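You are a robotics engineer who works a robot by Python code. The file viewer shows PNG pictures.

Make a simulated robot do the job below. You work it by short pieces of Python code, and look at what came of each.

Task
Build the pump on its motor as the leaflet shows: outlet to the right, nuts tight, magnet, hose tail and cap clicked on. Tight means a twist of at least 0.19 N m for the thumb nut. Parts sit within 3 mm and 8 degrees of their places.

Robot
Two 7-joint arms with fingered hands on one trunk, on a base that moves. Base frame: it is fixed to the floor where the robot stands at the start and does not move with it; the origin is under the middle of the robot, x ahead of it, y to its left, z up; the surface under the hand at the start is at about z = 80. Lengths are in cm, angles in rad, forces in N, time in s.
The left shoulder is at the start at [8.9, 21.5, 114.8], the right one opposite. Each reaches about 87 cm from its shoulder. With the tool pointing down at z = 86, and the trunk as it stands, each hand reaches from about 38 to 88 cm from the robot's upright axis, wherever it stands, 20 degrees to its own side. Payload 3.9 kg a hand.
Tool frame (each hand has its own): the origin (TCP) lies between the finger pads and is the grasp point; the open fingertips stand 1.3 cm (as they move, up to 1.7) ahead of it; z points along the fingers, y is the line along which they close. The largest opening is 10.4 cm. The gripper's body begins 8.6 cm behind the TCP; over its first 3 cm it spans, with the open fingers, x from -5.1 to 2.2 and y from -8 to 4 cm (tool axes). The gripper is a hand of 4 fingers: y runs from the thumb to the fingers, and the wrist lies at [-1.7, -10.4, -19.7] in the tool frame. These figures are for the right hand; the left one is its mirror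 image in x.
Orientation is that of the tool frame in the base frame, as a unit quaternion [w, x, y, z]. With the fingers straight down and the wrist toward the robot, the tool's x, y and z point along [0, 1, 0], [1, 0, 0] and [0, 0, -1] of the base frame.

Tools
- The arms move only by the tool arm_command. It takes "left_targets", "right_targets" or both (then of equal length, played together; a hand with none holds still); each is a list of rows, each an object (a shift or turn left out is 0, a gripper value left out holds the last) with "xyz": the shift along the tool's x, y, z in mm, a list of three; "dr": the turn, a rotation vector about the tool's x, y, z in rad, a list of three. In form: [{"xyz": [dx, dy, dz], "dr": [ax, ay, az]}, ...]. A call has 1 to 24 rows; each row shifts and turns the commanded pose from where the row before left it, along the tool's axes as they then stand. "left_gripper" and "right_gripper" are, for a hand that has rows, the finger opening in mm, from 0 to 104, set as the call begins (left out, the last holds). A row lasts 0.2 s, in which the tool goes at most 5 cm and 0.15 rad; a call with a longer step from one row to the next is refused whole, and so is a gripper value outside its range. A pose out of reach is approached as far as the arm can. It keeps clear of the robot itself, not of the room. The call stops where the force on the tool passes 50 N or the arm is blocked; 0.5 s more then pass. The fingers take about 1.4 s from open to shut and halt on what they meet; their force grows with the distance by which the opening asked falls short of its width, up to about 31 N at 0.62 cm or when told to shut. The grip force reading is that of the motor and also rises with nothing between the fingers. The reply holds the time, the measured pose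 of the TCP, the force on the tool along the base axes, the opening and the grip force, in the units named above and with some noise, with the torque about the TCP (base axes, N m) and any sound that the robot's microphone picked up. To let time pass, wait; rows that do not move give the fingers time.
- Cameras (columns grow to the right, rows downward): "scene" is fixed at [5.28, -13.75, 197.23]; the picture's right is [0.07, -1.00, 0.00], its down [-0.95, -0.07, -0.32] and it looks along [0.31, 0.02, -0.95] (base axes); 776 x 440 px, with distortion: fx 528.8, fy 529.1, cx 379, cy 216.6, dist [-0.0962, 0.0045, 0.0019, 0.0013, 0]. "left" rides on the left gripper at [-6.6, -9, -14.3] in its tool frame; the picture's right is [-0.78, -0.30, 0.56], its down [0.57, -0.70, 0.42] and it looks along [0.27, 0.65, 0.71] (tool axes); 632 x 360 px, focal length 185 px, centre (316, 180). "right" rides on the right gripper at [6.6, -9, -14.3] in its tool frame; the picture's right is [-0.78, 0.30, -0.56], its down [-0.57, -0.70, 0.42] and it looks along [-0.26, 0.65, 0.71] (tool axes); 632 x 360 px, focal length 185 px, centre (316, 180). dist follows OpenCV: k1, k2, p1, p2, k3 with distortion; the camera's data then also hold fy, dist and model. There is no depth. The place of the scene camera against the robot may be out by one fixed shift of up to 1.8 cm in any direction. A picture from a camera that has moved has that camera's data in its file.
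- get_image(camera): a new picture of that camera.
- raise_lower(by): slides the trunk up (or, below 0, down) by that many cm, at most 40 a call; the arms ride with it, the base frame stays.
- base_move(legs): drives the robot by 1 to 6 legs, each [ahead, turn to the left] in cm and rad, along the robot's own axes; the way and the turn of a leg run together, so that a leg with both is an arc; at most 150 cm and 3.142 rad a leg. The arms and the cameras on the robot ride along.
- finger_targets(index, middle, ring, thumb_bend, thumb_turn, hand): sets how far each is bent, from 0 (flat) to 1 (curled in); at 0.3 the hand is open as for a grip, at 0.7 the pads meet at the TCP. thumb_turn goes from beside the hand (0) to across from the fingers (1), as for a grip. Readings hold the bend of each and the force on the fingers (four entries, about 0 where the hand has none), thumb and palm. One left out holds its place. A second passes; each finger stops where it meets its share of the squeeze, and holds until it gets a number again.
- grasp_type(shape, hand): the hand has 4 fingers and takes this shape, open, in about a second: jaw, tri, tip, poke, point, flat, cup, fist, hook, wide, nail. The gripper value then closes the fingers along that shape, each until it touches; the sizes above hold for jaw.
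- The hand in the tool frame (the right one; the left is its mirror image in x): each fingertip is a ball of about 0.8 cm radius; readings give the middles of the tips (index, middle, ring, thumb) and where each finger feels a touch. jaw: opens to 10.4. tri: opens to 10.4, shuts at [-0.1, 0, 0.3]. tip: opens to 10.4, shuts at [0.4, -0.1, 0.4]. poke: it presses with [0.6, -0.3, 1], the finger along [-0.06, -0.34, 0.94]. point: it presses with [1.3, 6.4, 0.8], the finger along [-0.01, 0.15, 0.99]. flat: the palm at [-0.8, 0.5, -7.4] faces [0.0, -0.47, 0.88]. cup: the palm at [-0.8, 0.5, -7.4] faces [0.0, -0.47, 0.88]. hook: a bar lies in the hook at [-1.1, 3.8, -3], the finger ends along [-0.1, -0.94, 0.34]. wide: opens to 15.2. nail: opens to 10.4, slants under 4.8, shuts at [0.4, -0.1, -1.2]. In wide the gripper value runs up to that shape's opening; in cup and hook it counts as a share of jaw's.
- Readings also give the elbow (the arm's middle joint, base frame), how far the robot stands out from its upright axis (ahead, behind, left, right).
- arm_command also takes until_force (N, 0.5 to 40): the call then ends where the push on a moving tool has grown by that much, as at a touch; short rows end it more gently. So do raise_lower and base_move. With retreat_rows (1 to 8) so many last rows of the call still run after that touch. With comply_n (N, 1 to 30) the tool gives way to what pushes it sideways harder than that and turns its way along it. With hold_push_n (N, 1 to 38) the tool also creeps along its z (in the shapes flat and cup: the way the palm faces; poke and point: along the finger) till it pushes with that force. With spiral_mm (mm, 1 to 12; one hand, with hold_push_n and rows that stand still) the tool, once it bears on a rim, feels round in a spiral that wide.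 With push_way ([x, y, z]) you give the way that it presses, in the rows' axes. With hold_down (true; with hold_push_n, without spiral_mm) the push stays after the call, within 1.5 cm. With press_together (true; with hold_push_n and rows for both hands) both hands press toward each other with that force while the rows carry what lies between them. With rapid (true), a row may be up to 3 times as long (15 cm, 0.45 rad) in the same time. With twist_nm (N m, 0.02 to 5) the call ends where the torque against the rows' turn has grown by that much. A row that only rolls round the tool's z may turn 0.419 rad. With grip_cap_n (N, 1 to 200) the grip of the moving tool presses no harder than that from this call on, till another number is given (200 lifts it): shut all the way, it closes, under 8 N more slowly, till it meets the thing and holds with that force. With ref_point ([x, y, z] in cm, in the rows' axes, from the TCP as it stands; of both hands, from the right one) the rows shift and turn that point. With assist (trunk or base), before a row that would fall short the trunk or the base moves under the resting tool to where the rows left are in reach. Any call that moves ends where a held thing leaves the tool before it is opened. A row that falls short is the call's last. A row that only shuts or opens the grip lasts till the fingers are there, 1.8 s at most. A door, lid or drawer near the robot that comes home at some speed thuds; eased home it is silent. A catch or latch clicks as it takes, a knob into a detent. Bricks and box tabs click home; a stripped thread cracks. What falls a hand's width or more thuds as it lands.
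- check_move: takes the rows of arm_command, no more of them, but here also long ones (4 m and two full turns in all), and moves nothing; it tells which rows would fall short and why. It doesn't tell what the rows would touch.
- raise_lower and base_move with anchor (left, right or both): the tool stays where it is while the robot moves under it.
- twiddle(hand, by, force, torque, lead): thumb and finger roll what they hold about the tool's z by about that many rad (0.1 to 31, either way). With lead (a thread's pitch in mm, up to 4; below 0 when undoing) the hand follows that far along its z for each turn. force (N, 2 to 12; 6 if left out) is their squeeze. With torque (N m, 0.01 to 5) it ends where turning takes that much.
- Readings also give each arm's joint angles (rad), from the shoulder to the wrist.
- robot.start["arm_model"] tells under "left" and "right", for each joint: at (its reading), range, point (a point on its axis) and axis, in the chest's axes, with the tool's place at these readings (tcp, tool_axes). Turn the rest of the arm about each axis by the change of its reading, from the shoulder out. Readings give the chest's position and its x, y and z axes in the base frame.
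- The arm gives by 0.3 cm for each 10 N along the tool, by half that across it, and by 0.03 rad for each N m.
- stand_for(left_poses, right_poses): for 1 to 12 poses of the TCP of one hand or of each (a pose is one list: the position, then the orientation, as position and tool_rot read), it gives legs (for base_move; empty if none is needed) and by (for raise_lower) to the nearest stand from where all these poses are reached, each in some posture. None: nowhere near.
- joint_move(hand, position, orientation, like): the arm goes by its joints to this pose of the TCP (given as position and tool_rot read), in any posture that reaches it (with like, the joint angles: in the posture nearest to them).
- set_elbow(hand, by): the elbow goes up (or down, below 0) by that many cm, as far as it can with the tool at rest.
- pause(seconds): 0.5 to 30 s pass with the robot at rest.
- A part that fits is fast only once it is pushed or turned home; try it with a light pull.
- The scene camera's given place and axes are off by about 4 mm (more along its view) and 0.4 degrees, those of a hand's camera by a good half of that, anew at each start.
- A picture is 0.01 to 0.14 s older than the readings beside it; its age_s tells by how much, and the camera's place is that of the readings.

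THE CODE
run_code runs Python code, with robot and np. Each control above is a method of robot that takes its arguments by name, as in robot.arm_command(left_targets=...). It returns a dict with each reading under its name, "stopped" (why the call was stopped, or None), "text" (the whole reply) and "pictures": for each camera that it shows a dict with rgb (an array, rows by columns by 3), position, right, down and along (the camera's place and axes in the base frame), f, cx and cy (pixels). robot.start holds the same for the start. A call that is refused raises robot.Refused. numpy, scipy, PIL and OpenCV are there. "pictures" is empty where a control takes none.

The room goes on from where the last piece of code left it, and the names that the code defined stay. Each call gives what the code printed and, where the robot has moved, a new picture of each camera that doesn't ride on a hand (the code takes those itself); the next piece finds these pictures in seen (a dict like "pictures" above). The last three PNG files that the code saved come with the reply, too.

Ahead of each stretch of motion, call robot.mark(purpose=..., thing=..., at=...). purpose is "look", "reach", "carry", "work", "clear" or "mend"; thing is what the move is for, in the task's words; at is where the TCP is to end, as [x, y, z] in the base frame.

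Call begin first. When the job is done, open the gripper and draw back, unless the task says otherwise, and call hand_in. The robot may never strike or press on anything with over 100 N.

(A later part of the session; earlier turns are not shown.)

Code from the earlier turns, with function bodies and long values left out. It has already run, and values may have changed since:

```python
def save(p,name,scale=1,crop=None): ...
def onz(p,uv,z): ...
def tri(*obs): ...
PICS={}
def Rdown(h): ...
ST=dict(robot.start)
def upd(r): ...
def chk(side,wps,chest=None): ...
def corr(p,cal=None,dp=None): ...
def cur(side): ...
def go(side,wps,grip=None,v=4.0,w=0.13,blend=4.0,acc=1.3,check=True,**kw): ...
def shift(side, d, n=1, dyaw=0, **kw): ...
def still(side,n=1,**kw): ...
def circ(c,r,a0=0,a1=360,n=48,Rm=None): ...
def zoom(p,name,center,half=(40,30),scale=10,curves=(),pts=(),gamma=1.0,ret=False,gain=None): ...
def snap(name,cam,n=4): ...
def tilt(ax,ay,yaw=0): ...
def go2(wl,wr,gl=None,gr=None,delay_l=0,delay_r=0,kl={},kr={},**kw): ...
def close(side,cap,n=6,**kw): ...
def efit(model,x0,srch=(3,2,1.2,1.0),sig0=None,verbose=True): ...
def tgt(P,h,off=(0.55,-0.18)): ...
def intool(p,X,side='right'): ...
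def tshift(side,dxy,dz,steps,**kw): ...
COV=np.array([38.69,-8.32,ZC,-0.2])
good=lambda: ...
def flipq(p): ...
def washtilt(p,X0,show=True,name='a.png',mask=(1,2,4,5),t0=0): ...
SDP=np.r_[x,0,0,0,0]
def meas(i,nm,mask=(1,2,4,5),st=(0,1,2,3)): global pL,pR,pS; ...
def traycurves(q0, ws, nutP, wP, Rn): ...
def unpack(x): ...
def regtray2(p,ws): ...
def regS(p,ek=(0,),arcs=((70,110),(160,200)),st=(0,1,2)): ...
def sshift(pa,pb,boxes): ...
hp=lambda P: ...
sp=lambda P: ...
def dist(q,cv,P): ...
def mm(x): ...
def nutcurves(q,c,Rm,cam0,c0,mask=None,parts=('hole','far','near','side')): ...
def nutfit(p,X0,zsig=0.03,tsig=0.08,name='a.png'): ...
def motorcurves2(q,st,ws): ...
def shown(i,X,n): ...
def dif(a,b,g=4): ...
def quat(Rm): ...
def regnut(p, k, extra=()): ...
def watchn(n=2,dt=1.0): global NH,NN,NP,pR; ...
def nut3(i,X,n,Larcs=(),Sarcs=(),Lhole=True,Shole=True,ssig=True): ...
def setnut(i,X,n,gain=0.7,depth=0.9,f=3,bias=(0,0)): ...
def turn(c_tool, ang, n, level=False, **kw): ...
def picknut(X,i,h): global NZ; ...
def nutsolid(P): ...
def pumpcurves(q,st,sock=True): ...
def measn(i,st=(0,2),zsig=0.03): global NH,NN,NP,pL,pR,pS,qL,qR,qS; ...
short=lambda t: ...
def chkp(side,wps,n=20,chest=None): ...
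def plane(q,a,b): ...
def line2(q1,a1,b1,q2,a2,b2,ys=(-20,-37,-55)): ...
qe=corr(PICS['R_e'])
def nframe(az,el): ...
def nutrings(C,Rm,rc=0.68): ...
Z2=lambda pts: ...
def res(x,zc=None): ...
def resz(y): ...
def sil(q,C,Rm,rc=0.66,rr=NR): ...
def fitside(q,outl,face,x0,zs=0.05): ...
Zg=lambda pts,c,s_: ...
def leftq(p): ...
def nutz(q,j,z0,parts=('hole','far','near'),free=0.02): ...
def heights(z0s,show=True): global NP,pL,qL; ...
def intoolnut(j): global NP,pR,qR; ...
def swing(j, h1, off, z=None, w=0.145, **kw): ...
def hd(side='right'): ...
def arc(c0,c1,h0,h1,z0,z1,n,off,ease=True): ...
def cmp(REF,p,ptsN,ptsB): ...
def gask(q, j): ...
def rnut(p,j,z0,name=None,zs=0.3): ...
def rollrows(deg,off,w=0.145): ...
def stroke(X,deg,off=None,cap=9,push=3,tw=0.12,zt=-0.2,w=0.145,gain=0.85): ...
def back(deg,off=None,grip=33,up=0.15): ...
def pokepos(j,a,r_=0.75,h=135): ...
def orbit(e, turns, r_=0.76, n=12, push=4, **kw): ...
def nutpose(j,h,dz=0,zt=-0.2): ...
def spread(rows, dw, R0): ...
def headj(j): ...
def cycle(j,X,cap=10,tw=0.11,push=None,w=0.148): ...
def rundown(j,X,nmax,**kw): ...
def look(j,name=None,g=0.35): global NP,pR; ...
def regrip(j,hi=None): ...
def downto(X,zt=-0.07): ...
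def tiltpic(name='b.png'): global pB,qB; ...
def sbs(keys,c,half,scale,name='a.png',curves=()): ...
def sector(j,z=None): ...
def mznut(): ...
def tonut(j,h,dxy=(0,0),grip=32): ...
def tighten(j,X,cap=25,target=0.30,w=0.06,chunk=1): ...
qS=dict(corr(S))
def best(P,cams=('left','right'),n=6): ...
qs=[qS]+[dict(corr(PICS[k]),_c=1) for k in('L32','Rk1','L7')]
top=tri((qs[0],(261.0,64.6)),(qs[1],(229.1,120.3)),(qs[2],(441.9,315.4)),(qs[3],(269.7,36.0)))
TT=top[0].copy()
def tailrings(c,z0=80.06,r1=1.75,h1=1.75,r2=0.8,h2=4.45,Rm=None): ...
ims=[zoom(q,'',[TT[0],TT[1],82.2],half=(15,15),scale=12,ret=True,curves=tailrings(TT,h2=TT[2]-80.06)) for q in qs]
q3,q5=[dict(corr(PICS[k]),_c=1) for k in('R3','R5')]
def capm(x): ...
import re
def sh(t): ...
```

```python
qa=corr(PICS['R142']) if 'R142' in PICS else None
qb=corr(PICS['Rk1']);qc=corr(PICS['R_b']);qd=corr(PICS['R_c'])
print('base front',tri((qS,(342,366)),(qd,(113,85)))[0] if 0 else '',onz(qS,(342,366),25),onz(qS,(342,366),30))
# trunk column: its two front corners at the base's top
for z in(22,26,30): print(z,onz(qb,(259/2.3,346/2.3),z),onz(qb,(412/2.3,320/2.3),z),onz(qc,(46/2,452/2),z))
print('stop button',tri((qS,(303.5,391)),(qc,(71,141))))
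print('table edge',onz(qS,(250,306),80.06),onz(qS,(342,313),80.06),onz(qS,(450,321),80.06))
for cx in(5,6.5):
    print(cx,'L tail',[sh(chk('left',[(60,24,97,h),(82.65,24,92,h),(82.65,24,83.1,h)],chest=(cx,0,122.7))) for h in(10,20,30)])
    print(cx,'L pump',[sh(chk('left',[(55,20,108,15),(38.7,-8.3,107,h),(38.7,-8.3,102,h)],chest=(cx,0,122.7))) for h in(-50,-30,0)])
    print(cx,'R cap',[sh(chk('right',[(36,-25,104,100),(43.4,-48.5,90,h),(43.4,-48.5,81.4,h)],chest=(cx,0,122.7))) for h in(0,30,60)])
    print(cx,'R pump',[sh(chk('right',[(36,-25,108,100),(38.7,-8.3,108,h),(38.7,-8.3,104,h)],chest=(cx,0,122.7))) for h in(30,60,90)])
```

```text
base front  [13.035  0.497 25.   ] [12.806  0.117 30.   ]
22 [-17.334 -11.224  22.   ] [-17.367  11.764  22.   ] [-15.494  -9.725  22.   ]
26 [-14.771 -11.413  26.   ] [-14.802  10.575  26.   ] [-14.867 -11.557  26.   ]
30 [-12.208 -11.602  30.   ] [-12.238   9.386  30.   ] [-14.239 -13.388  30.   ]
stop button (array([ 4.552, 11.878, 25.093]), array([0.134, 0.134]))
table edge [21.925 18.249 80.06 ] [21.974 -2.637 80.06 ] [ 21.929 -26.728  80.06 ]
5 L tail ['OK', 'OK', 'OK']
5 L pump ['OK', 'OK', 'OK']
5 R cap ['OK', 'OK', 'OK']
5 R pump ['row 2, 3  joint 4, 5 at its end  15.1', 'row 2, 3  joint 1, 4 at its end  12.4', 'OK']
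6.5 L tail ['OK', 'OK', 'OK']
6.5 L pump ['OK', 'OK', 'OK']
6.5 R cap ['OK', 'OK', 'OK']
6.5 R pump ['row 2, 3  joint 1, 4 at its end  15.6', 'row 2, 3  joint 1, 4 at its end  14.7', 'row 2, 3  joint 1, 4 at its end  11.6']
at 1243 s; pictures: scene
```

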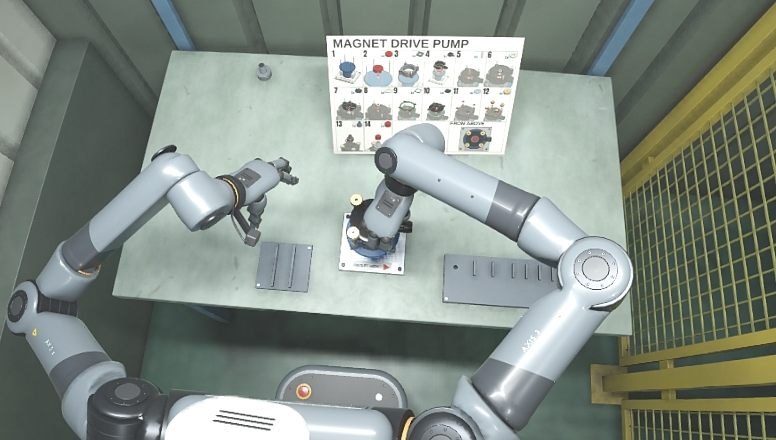

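```python
print('wall foot',[onz(qe,u,0).round(1) for u in((329,20),(360,62),(404,121))])
print('table far edge',[onz(qS,u,80.06).round(1) for u in((172,51),(264,55),(325,59),(611,77))])
q=dict(corr(PICS['L32']),_c=1);print(PICS['L32']['tcp']);save(PICS['L32'],'a.png',2.2)
```

```text
wall foot [array([96. ,  4.9,  0. ]), array([ 94.6, -13.7,   0. ]), array([ 93.1, -39.4,   0. ])]
table far edge [array([88.9, 50.8, 80.1]), array([88.7, 25. , 80.1]), array([88.4,  8.4, 80.1]), array([ 88.9, -68. ,  80.1])]
[50.815 12.736 82.734]
at 1243 s; pictures: a.png
```

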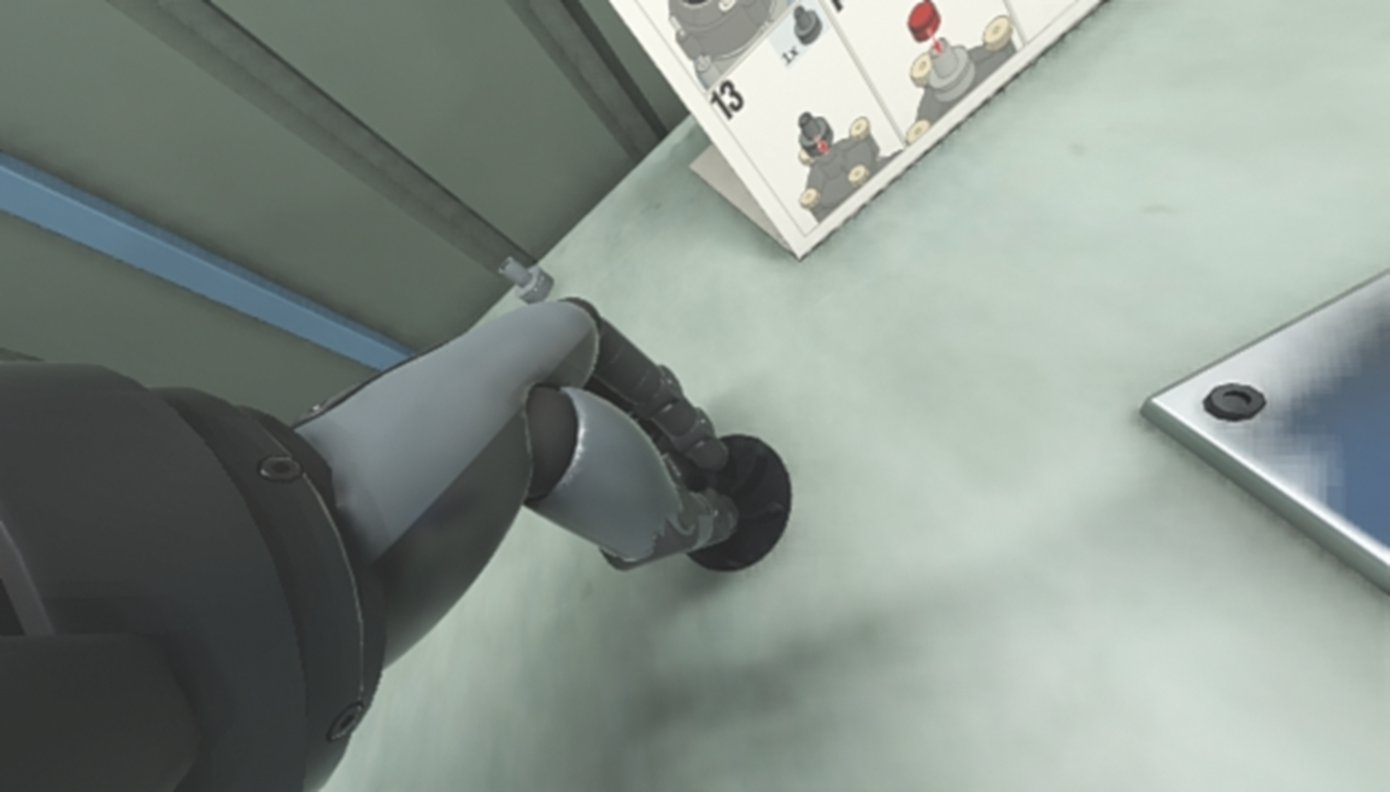

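```python
robot.mark(purpose='clear',thing='thumb nut',at=[35,-26,105])
r=still('right',1,grip=33,quiet=True);p0=cur('right')[0]
robot.mark(purpose='reach',thing='hose tail',at=[82.65,24.0,83.2])
wr=[(p0[0],p0[1],104,143),(35,-27,105,100)]
wl=[(48,18,102,5),(61,24,94,18)]
r=go2(wl,wr,gl=30,kr=dict(v=3.0,blend=1.5,acc=0.9),kl=dict(v=3.5))
hs=None
pR=snap('Rt0','right',n=10);save(pR,'r.png',2)
r=upd(robot.base_move(legs=[[15.5,0]]));print(r['stopped'],ST['robot x, y, heading'],ST['chest position'],ST['clock'],cur('left')[0],cur('right')[0])
pL=snap('Lt0','left',n=10);save(pL,'l.png',2)
```

```text
[left] t=1246.8 p=[60.97 23.98 94.13] h=17.8 zax=[ 0.001 -0.003] F=[-0.4, 0.0, -0.3] M=[-0.01, 0.02, 0.06] w=2.88 gf=0.2 ff=[0.1, 0.0, 0.0, 0.0, 0.1, 0.1]
   >> left joints allow a turn about the tool's z of: [0.349, -1.396] | right joints allow a turn about the tool's z of: [1.047, -2.269]
[right] t=1246.8 p=[ 35.06 -26.96 104.94] h=100.0 zax=[-0.002  0.002] F=[0.4, -0.4, -0.3] M=[0.0, 0.01, 0.0] w=3.38 gf=0.0 ff=[0.1, 0.1, 0.0, 0.0, 0.0, 0.0]
   >> left joints allow a turn about the tool's z of: [0.349, -1.396] | right joints allow a turn about the tool's z of: [1.047, -2.269]
None [6.05, 0.07, 0.001] [5.96, 0.05, 122.95] 1248.7 [76.76  23.897 94.016] [ 50.664 -26.962 104.904]
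at 1249 s; pictures: scene, r.png, l.png
```

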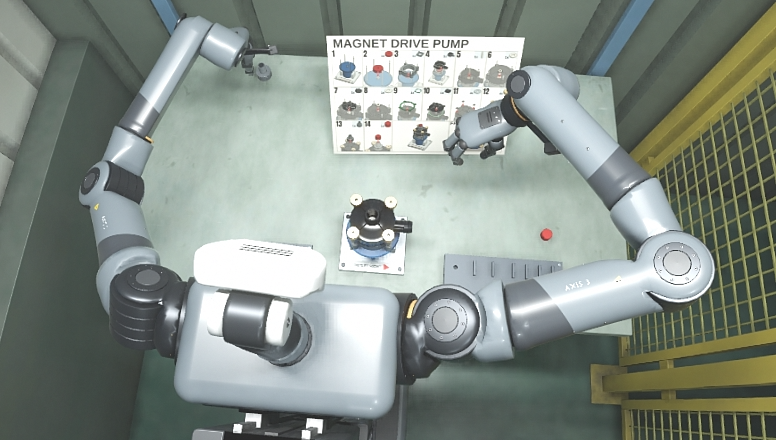

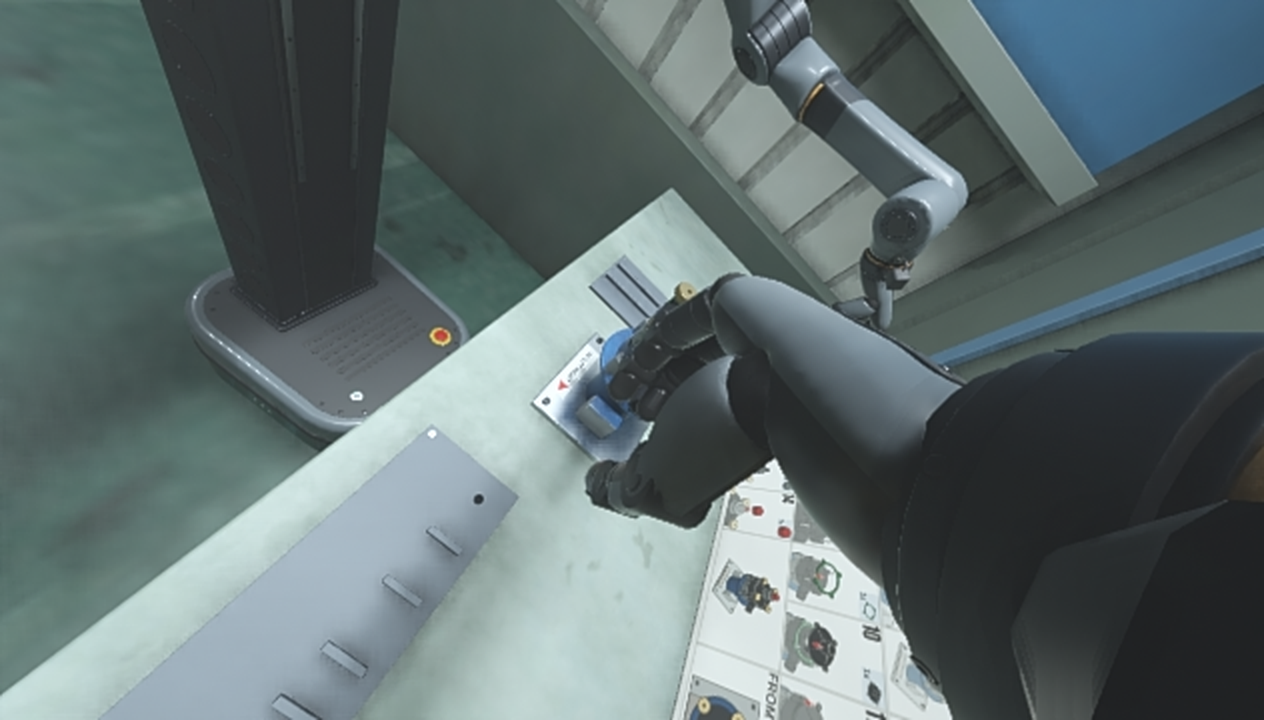

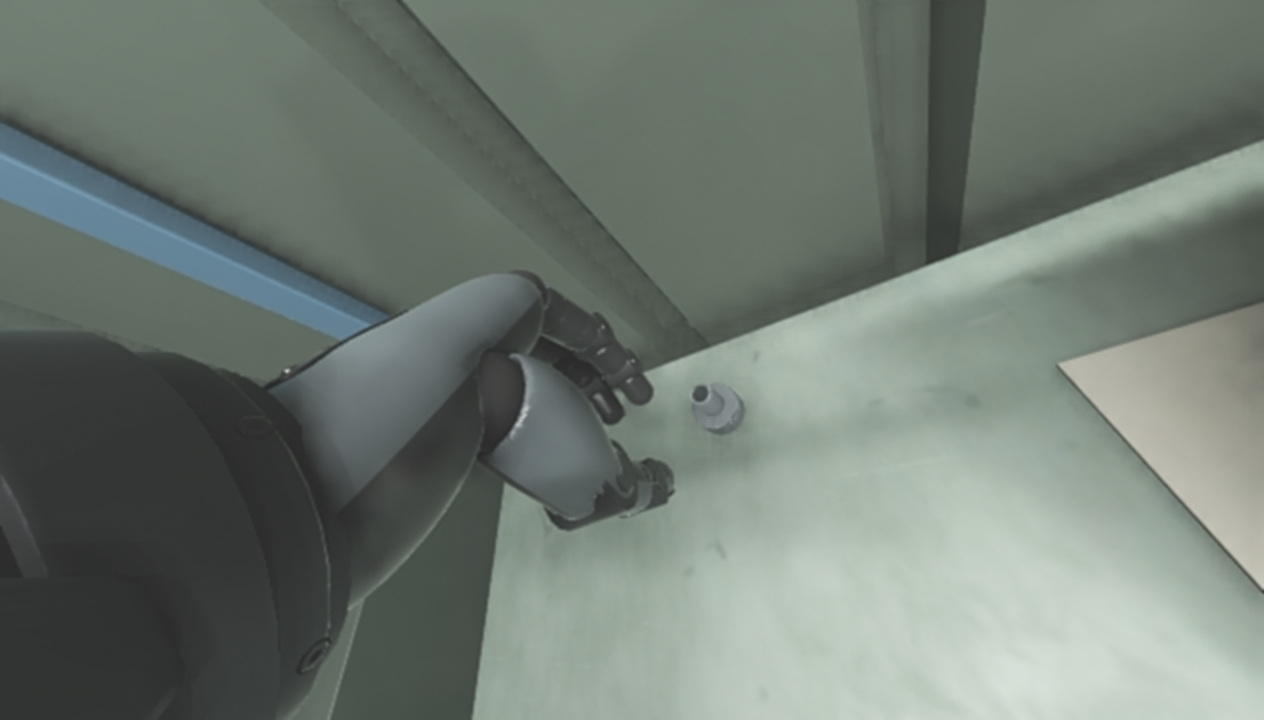

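```python
q=dict(corr(pL),_c=1)
def tailcurves(q,x,cam0,c0,Rm=None,mask=None,parts=('bore','top','flange','base','side')):
    # x: centre x,y, bottom z, r1,h1,r2,h2, bore
    Rm=np.eye(3) if Rm is None else Rm
    v=np.array(c0)-cam0;a_=np.degrees(np.arctan2(v[1],v[0]));b=np.array(x[:3]);out=[]
    def arc_(r_,h_,a0,a1,n): t=np.radians(a_+np.linspace(a0,a1,n));return b+np.c_[r_*np.cos(t),r_*np.sin(t),h_+0*t]@Rm.T
    if 'bore' in parts: out+=[arc_(x[7],x[6],0,340,16)]
    if 'top' in parts: out+=[arc_(x[5],x[6],-70,70,8)]
    if 'flange' in parts: out+=[arc_(x[3],x[4],50,85,4),arc_(x[3],x[4],-85,-50,4)]
    if 'base' in parts: out+=[arc_(x[3],0,100,260,16)]
    return [(q,c_,{}) for c_ in out]
x0=np.array([82.65,24.0,80.06,1.88,1.75,0.88,4.42,0.65])
m=lambda x:tailcurves(q,x,q['position'],x0[:3])
xt=efit(m,x0,sig0=[.4,.4,.03,.1,.15,.06,.1,.1],srch=(4,2.5,1.5,1))
zoom(q,'a.png',[xt[0],xt[1],82],half=(20,20),scale=22,curves=[c_[1] for c_ in m(xt)]+tailrings(xt,xt[2],*xt[3:7])[1:3])
LOFF=(0.1,0.05);t=tgt(xt[:2],18,LOFF);print(t,chkp('left',[(t[0],t[1],90,18),(t[0],t[1],83.2,18)]))
```

```text
fit [83.057 24.126 80.061  1.94   1.844  0.86   4.365  0.649] sd [0.034 0.028 0.03  0.027 0.119 0.059 0.063 0.02 ] med px 0.1 n [16, 3, 3, 4, 16]
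a.png crop (336, 182) scale 22
[83.04  24.015] OK
at 1249 s; pictures: scene, a.png
```

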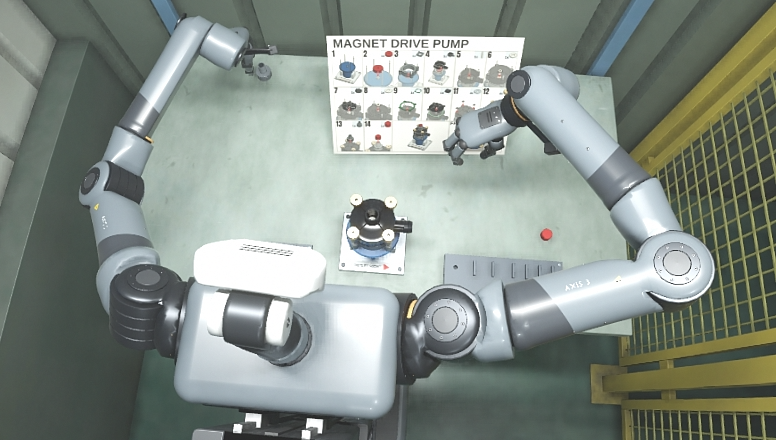

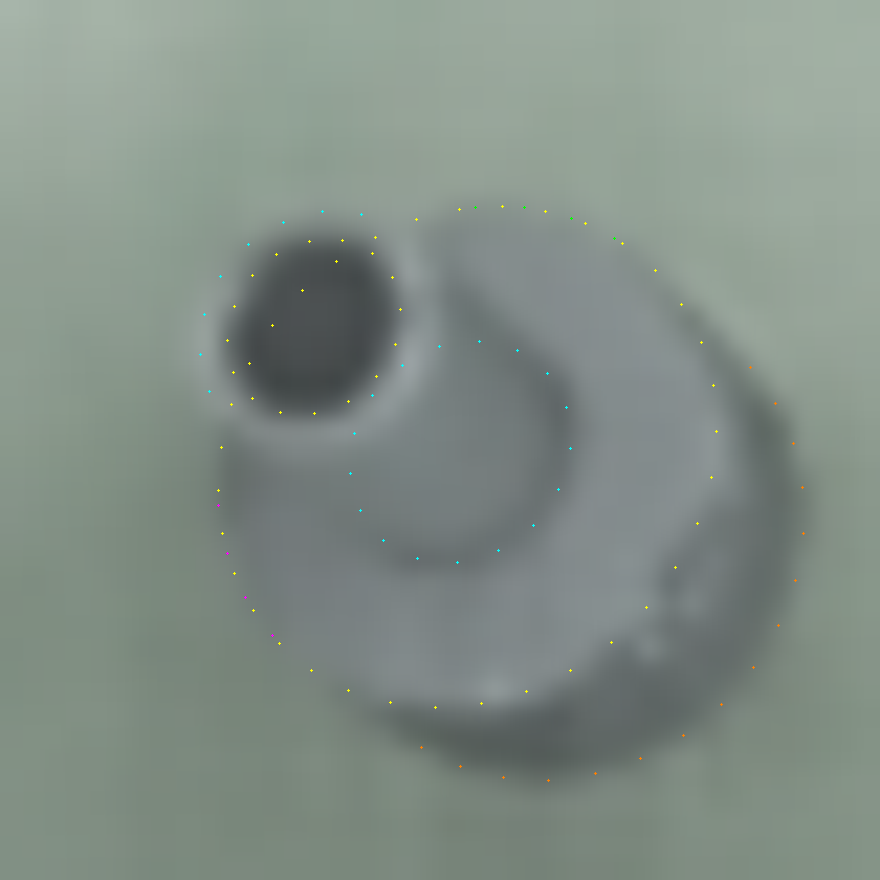

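```python
r=go('left',[(t[0]-0.5,t[1],90,18),(t[0],t[1],86.3,18)],v=2.5,acc=0.8,blend=2)
pL=snap('Lt1','left',n=12);q=dict(corr(pL),_c=1);print(ST['left_fingertips'])
x0=xt.copy();m=lambda x:tailcurves(q,x,q['position'],x0[:3],parts=('bore','top','base'))
x1=efit(m,x0,sig0=[.3,.3,.08,.03,.05,.03,.05,.03],srch=(3,2,1.5,1))
zoom(q,'a.png',[x1[0],x1[1],83],half=(30,28),scale=18,gamma=0.7,curves=[c_[1] for c_ in m(x1)]+tailrings(x1,x1[2],*x1[3:7])[1:3])
print(intool(pL,x1[:3],'left'),intool(pL,x1[:3]+[0,0,x1[6]],'left'))
```

```text
[left] t=1250.4 p=[82.85 24.06 86.43] h=18.1 zax=[ 0.003 -0.002] F=[-0.2, 0.8, 0.3] M=[-0.04, 0.02, 0.01] w=2.88 gf=0.1 ff=[0.0, 0.0, 0.1, 0.0, 0.1, 0.0]
   >> left joints allow a turn about the tool's z of: [0.175, -0.524]
[[-0.89, 2.38, 0.47], [1.16, 2.26, 0.42], [3.01, -0.69, -5.42], [-0.01, -2.37, 0.26]]
fit [82.835 23.917 80.052  1.941  1.844  0.864  4.362  0.66 ] sd [0.032 0.04  0.074 0.021 0.05  0.023 0.041 0.017] med px 0.1 n [9, 5, 16]
a.png crop (306, 198) scale 18
[-0.035 -0.063  6.451] [-0.049 -0.049  2.09 ]
at 1250 s; pictures: scene, a.png
```

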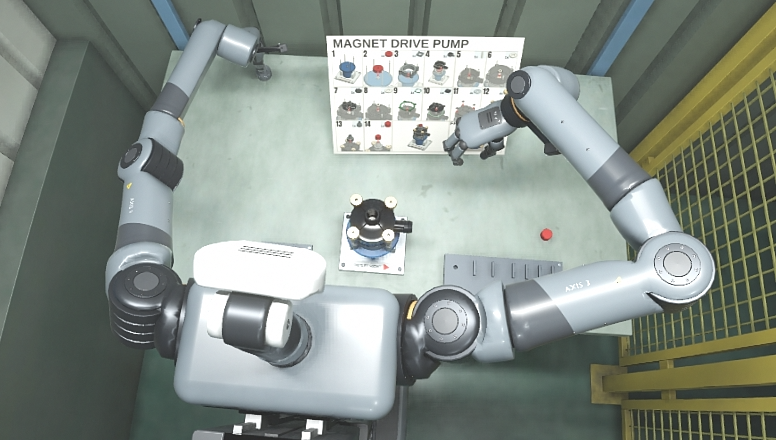

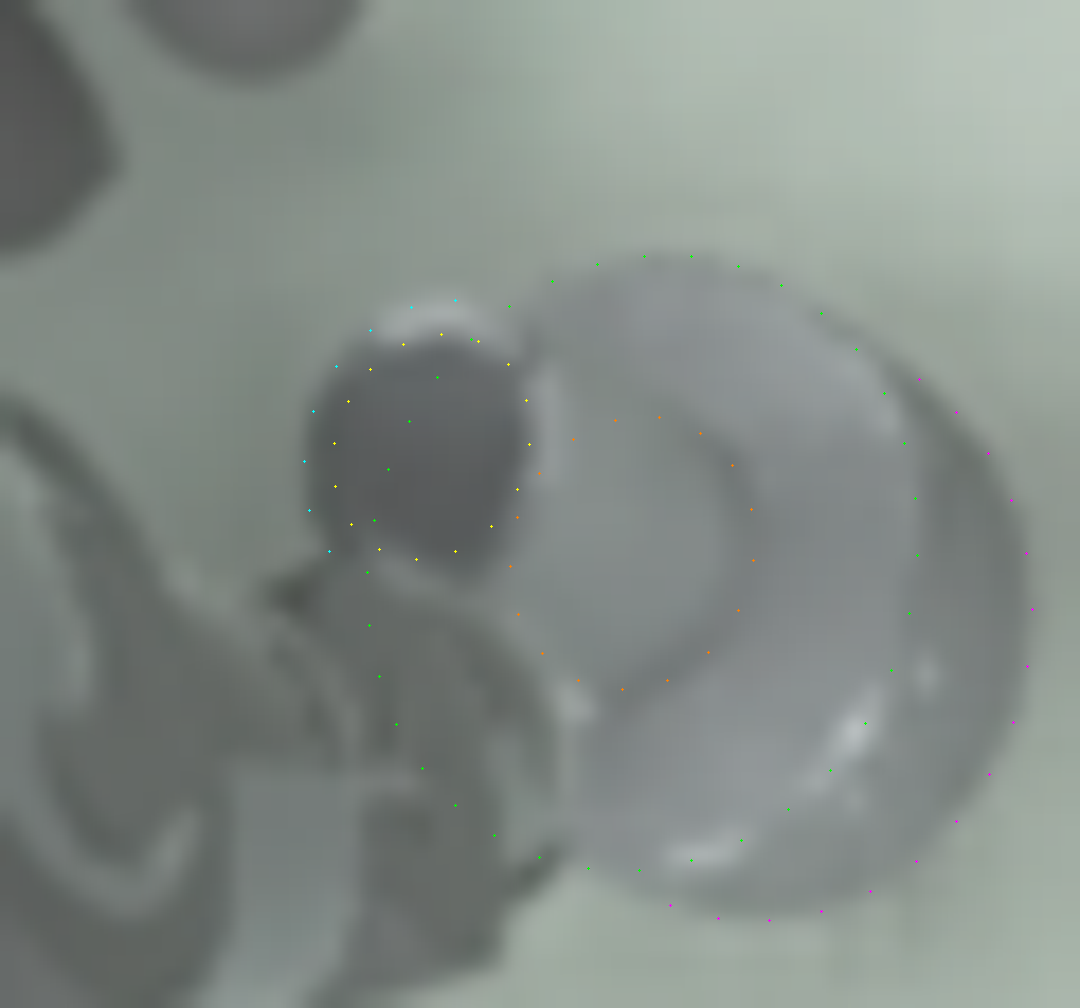

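```python
d=6.45-1.84-1.53
r=tshift('left',(-0.14,-0.08),0,[0.5,1.3,2.1,d-0.4,d],until_force=2.5)
r=close('left',12)
def tailfit(p,X0,name='a.png',side='left',zs=0.08):
    # X0: centre of the tail's bottom in the tool frame
    q=flipq(p);c0=np.array([X0[0],-X0[1],-X0[2]])
    m=lambda x:tailcurves(q,np.r_[x[:3],TG],q['position'],c0,Rm=tilt(x[3],x[4]),parts=('bore','base'))
    x=efit(m,[*c0,0,0],sig0=[.2,.2,zs,.06,.06],srch=(2.5,1.5,1),verbose=False)
    if name: zoom(q,name,(328,216),half=(36,32),scale=16,gamma=0.7,curves=[c_[1] for c_ in m(x)]+tailrings(x,x[2],*TG[:4],Rm=tilt(x[3],x[4]))[1:])
    n=tilt(x[3],x[4])[:,2];return np.array([x[0],-x[1],-x[2]]),np.array([n[0],-n[1],-n[2]])
TG=np.array([1.94,1.84,0.86,4.36,0.655])
pL=snap('Lt2','left',n=12);TB,TN=tailfit(pL,[0.1,0.03,3.37]);print(TB,TN)
```

```text
[left] t=1252.0 p=[82.86 23.82 83.39] h=18.1 zax=[ 0.003 -0.003] F=[0.5, 1.7, 0.8] M=[-0.02, -0.01, 0.0] w=2.88 gf=0.0 ff=[0.1, 0.1, 0.1, 0.0, 0.0, 0.1]
   >> left joints allow a turn about the tool's z of: [0.175, -0.349]
[left] t=1256.5 p=[82.88 23.86 83.38] h=18.2 zax=[ 0.003 -0.003] F=[-0.04, -0.38, -0.37] M=[-0.01, -0.04, 0.01] w=0.83 gf=8.3 ff=[6.2, 3.0, 0.1, 0.0, 9.3, 0.0]
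   touch [[-0.45, 0.79, 0.38], [0.63, 0.87, 0.41], None, [-0.05, -0.92, 0.25]]
   >> left joints allow a turn about the tool's z of: [0.175, -0.349]
   tips [[-0.79, 1.31, 0.36], [1.08, 1.17, 0.4], [3.02, -0.49, -6.4], [0.05, -1.43, 0.27]]
a.png crop (292, 184) scale 16
[0.18  0.163 3.349] [-0.009  0.003 -1.   ]
at 1257 s; pictures: scene, a.png
```

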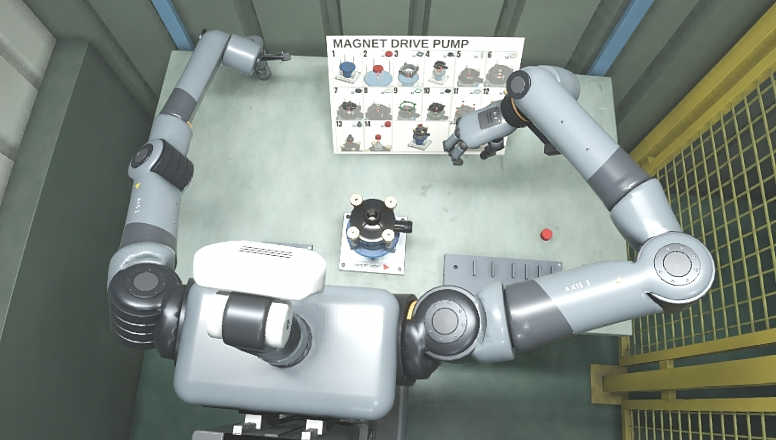

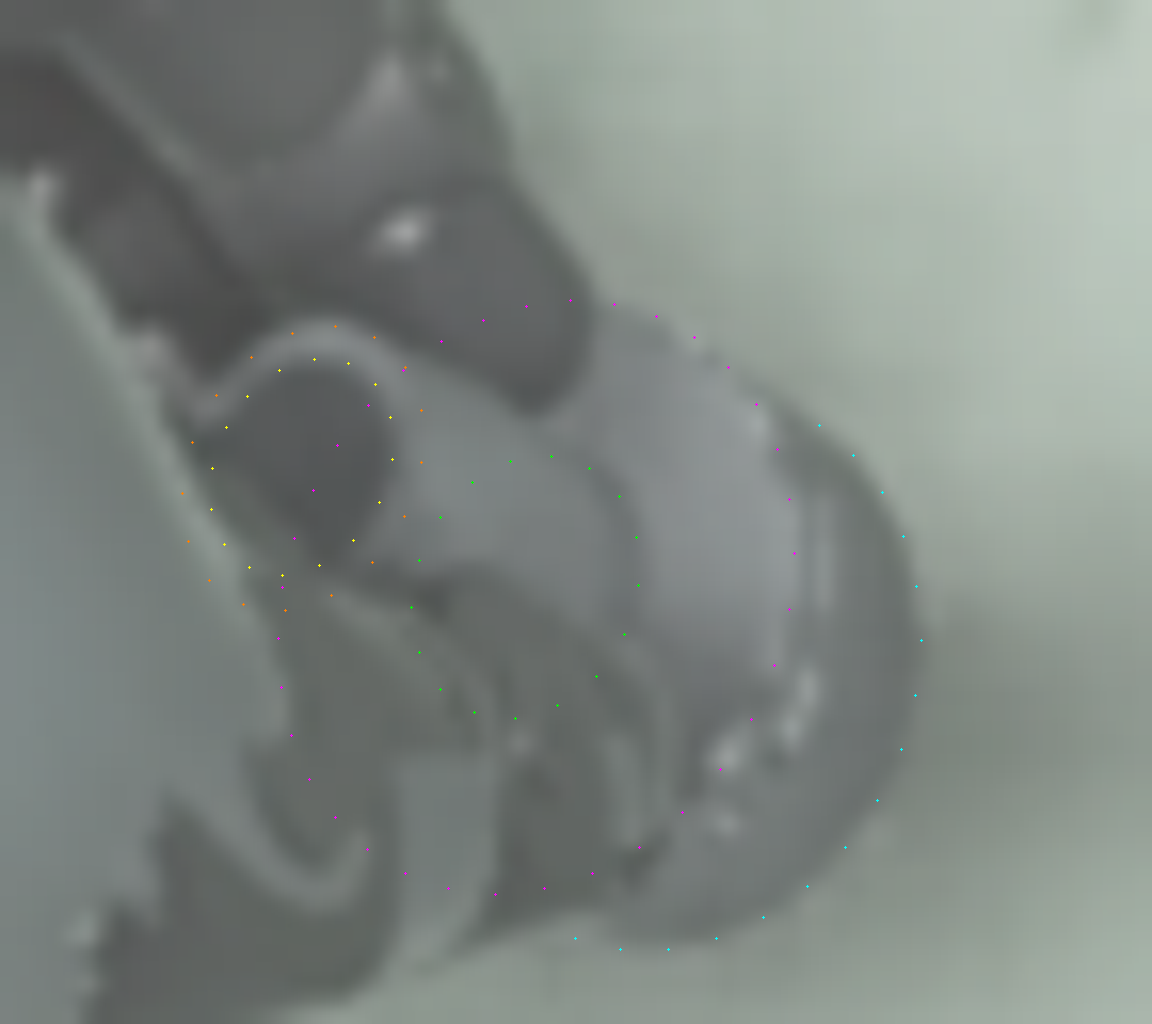

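```python
robot.mark(purpose='carry',thing='hose tail',at=[38.6,-8.4,102.6])
r=shift('left',[0,0,1.0],n=2)
for i in range(2):
    if i: upd(robot.pause(seconds=1.0))
    pL=snap('Lt3','left',n=8);TB,TN=tailfit(pL,TB,zs=0.05);print(TB,TN,ST.get('left_touch'),ST['left_finger forces'])
```

```text
[left] t=1257.2 p=[82.9  23.89 84.38] h=18.1 zax=[ 0.005 -0.003] F=[0.4, 0.7, 0.2] M=[0.02, -0.06, 0.01] w=0.83 gf=9.6 ff=[6.2, 3.2, 0.0, 0.0, 9.2, 0.1]
   touch [[-0.45, 0.76, 0.34], [0.75, 0.81, 0.33], None, [0.02, -0.79, 0.34]]
   >> left joints allow a turn about the tool's z of: [0.175, -0.524]
a.png crop (292, 184) scale 16
[0.202 0.183 3.343] [-0.017 -0.006 -1.   ] [[-0.45, 0.76, 0.34], [0.75, 0.81, 0.33], None, [0.02, -0.79, 0.34]] [6.2, 3.2, 0.0, 0.0, 9.2, 0.1]
a.png crop (292, 184) scale 16
[0.217 0.125 3.33 ] [-0.012  0.017 -1.   ] [[-0.44, 0.77, 0.38], [0.74, 0.72, 0.36], None, [0.02, -0.88, 0.28]] [5.7, 3.6, 0.1, 0.0, 9.1, 0.0]
at 1258 s; pictures: scene, a.png
```

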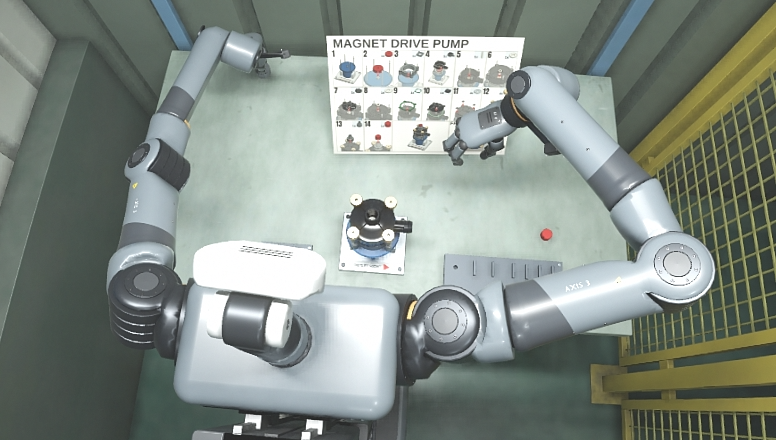

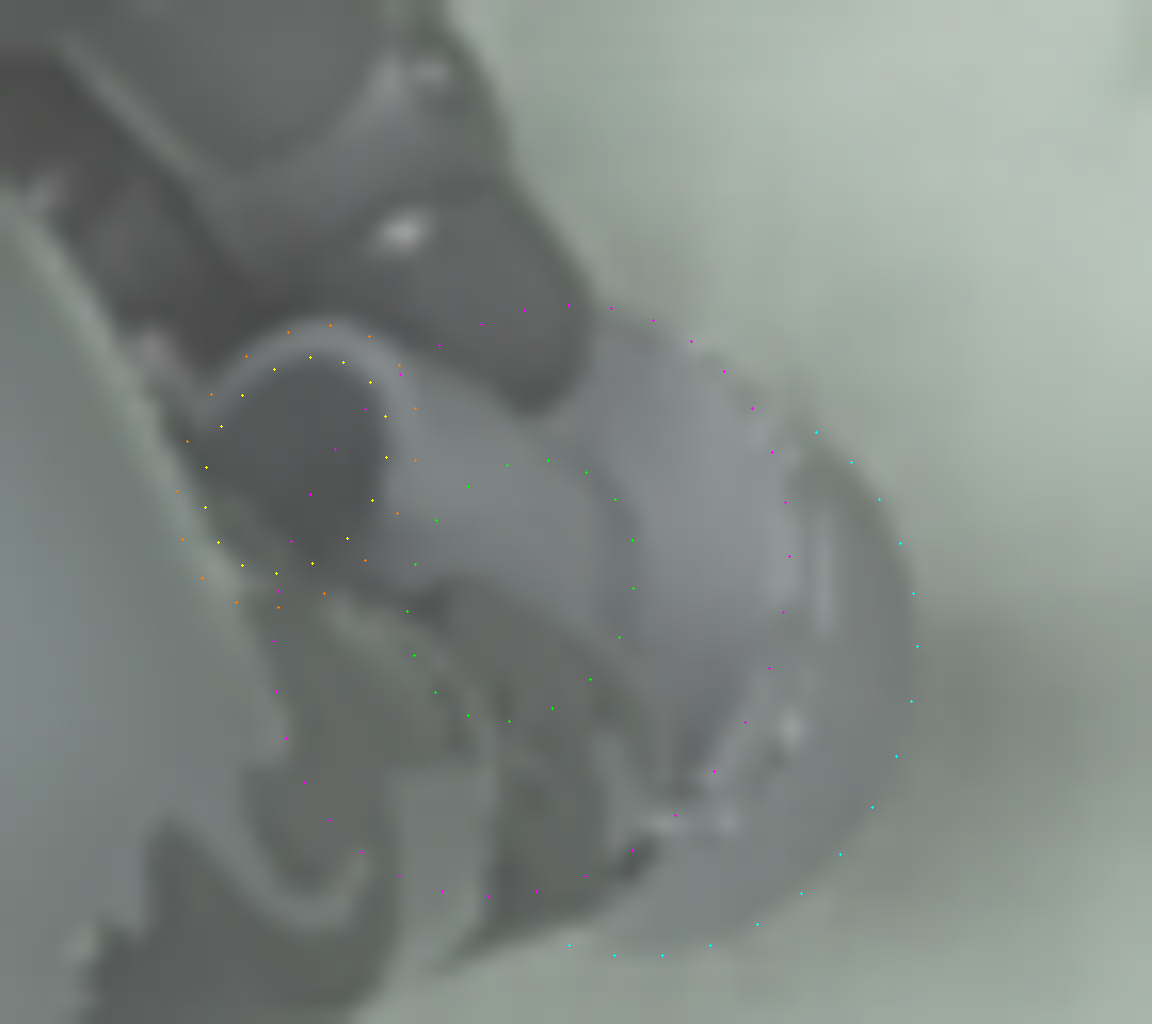

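```python
p0=cur('left')[0]
r=go('left',[(p0[0]-0.3,p0[1],88,18),(74,23,102,14)],v=2.8,w=0.09,acc=0.5,blend=2.5)
r=upd(robot.base_move(legs=[[-16,0]]));print(r['stopped'],ST['robot x, y, heading'],ST['chest position'],ST['left_finger forces'],cur('left')[0],cur('right')[0])
h=-12;t=tgt(COV[:2],h,TB[:2]);zt=100.68+3.34+1.2
wl=[(46,4,107.5,0),(t[0],t[1],107.3,h),(t[0],t[1],zt,h)];wr=[(38,-28,99,66)]
print(chkp('left',wl),chkp('right',wr))
r=go2(wl,wr,kl=dict(v=2.8,w=0.09,acc=0.5,blend=2),kr=dict(v=2.0,w=0.1))
pL=snap('Lt4','left',n=12);pR=snap('Rt4','right',n=12);pS=snap('St4','scene',n=12);pS['dp']=SDP
TB,TN=tailfit(pL,TB,zs=0.05,name=None);print(TB,TN)
save(pL,'l.png',2);save(pR,'r.png',2)
```

```text
[left] t=1261.1 p=[ 73.95  23.   102.01] h=13.8 zax=[-0.001  0.004] F=[1.0, -0.1, 0.3] M=[0.02, 0.0, -0.03] w=0.93 gf=8.3 ff=[6.5, 3.7, 0.0, 0.1, 9.0, 0.0]
   touch [[-0.54, 0.82, 0.42], [0.73, 0.8, 0.47], None, [0.03, -0.82, 0.27]]
   >> left joints allow a turn about the tool's z of: [0.524, -1.745]
None [-10.58, -0.15, 0.005] [-10.5, 0.07, 122.93] [6.3, 3.8, 0.1, 0.0, 9.0, 0.0] [ 57.767  22.973 102.175] [ 34.335 -26.986 105.032]
OK OK
[left] t=1267.1 p=[ 38.76  -8.59 105.13] h=-11.8 zax=[-0.003 -0.004] F=[1.5, -0.4, 0.1] M=[0.0, 0.07, 0.03] w=0.86 gf=7.9 ff=[5.8, 4.3, 0.0, 0.1, 8.7, 0.1]
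   touch [[-0.49, 0.82, 0.44], [0.65, 0.81, 0.37], None, [-0.07, -0.93, 0.29]]
   >> left joints allow a turn about the tool's z of: [0.698, -5.934] | right joints allow a turn about the tool's z of: [0.349, -2.793]
[right] t=1267.1 p=[ 38.14 -28.06  98.94] h=65.9 zax=[0.    0.004] F=[0.3, 0.3, -0.5] M=[-0.03, 0.01, 0.02] w=3.38 gf=0.0 ff=[0.1, 0.1, 0.0, 0.0, 0.1, 0.0]
   >> left joints allow a turn about the tool's z of: [0.698, -5.934] | right joints allow a turn about the tool's z of: [0.349, -2.793]
[0.186 0.087 3.32 ] [-0.01   0.021 -1.   ]
at 1267 s; pictures: scene, l.png, r.png
```

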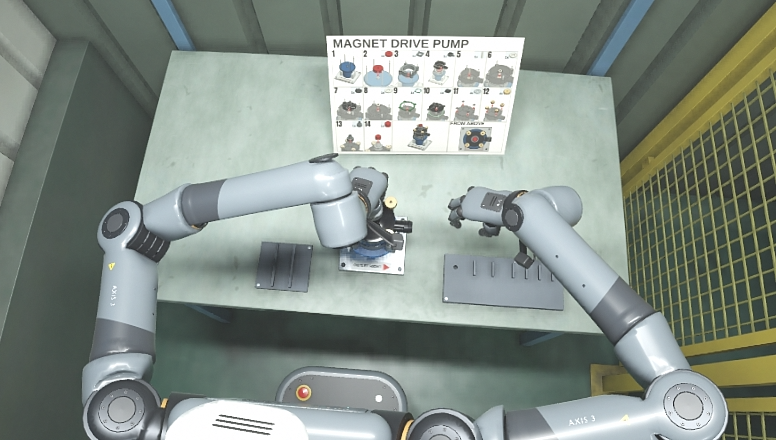

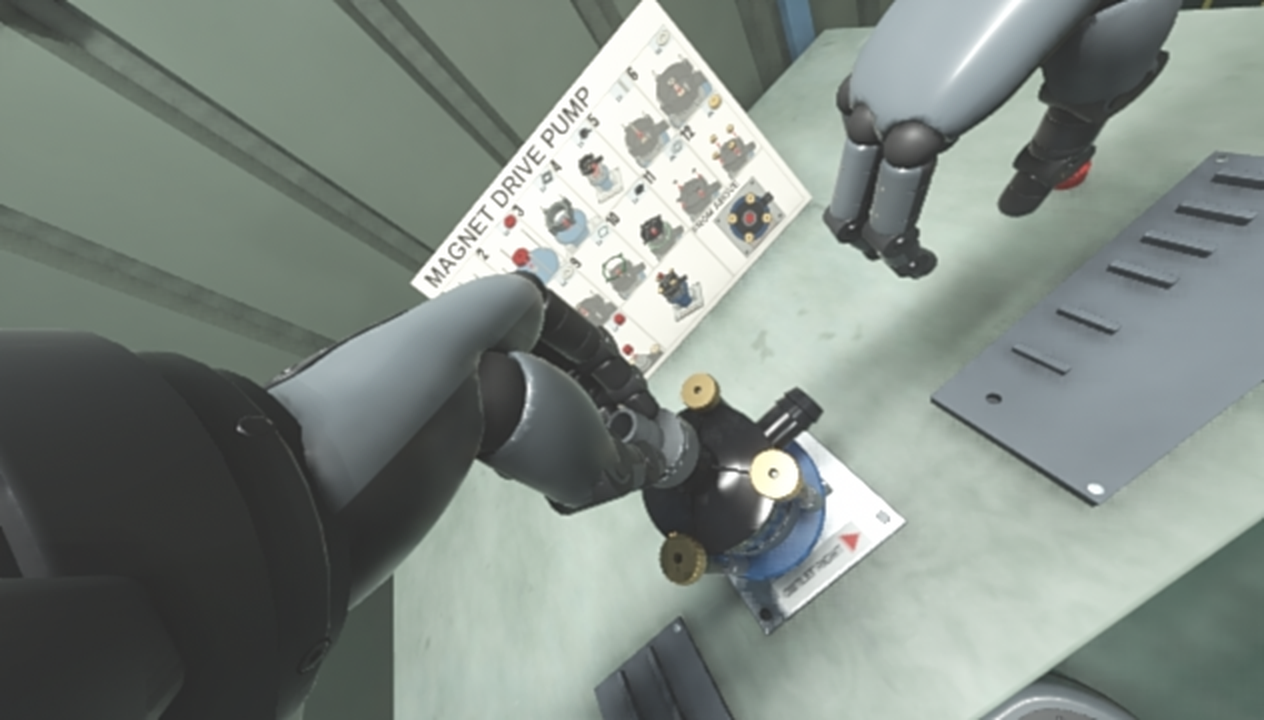

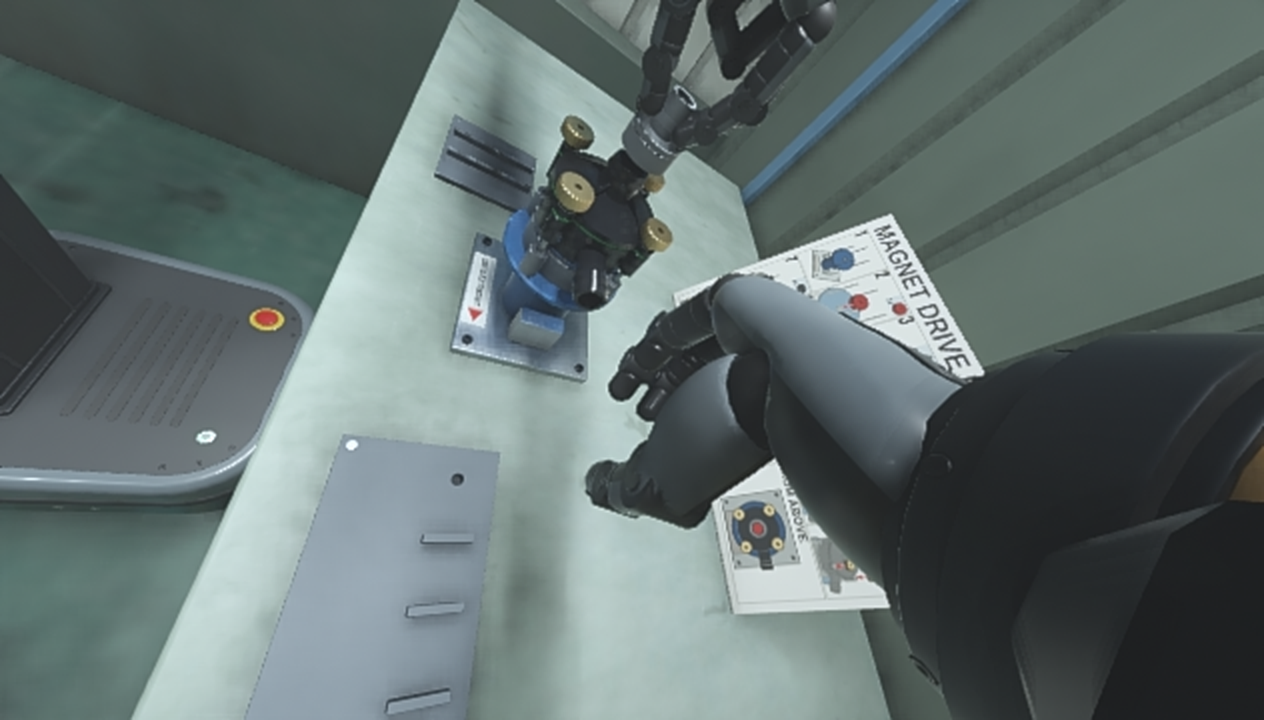

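```python
from PIL import Image
pL=PICS['Lt4']; pR=PICS['Rt4']; pS=PICS['St4']
Image.fromarray(pL['rgb']).resize((1264,720),Image.LANCZOS).save('a.png')
Image.fromarray(pR['rgb']).resize((1264,720),Image.LANCZOS).save('b.png')
Image.fromarray(pS['rgb']).resize((1242,704),Image.LANCZOS).save('c.png')
```

```text
at 1267 s; pictures: a.png, b.png, c.png
```

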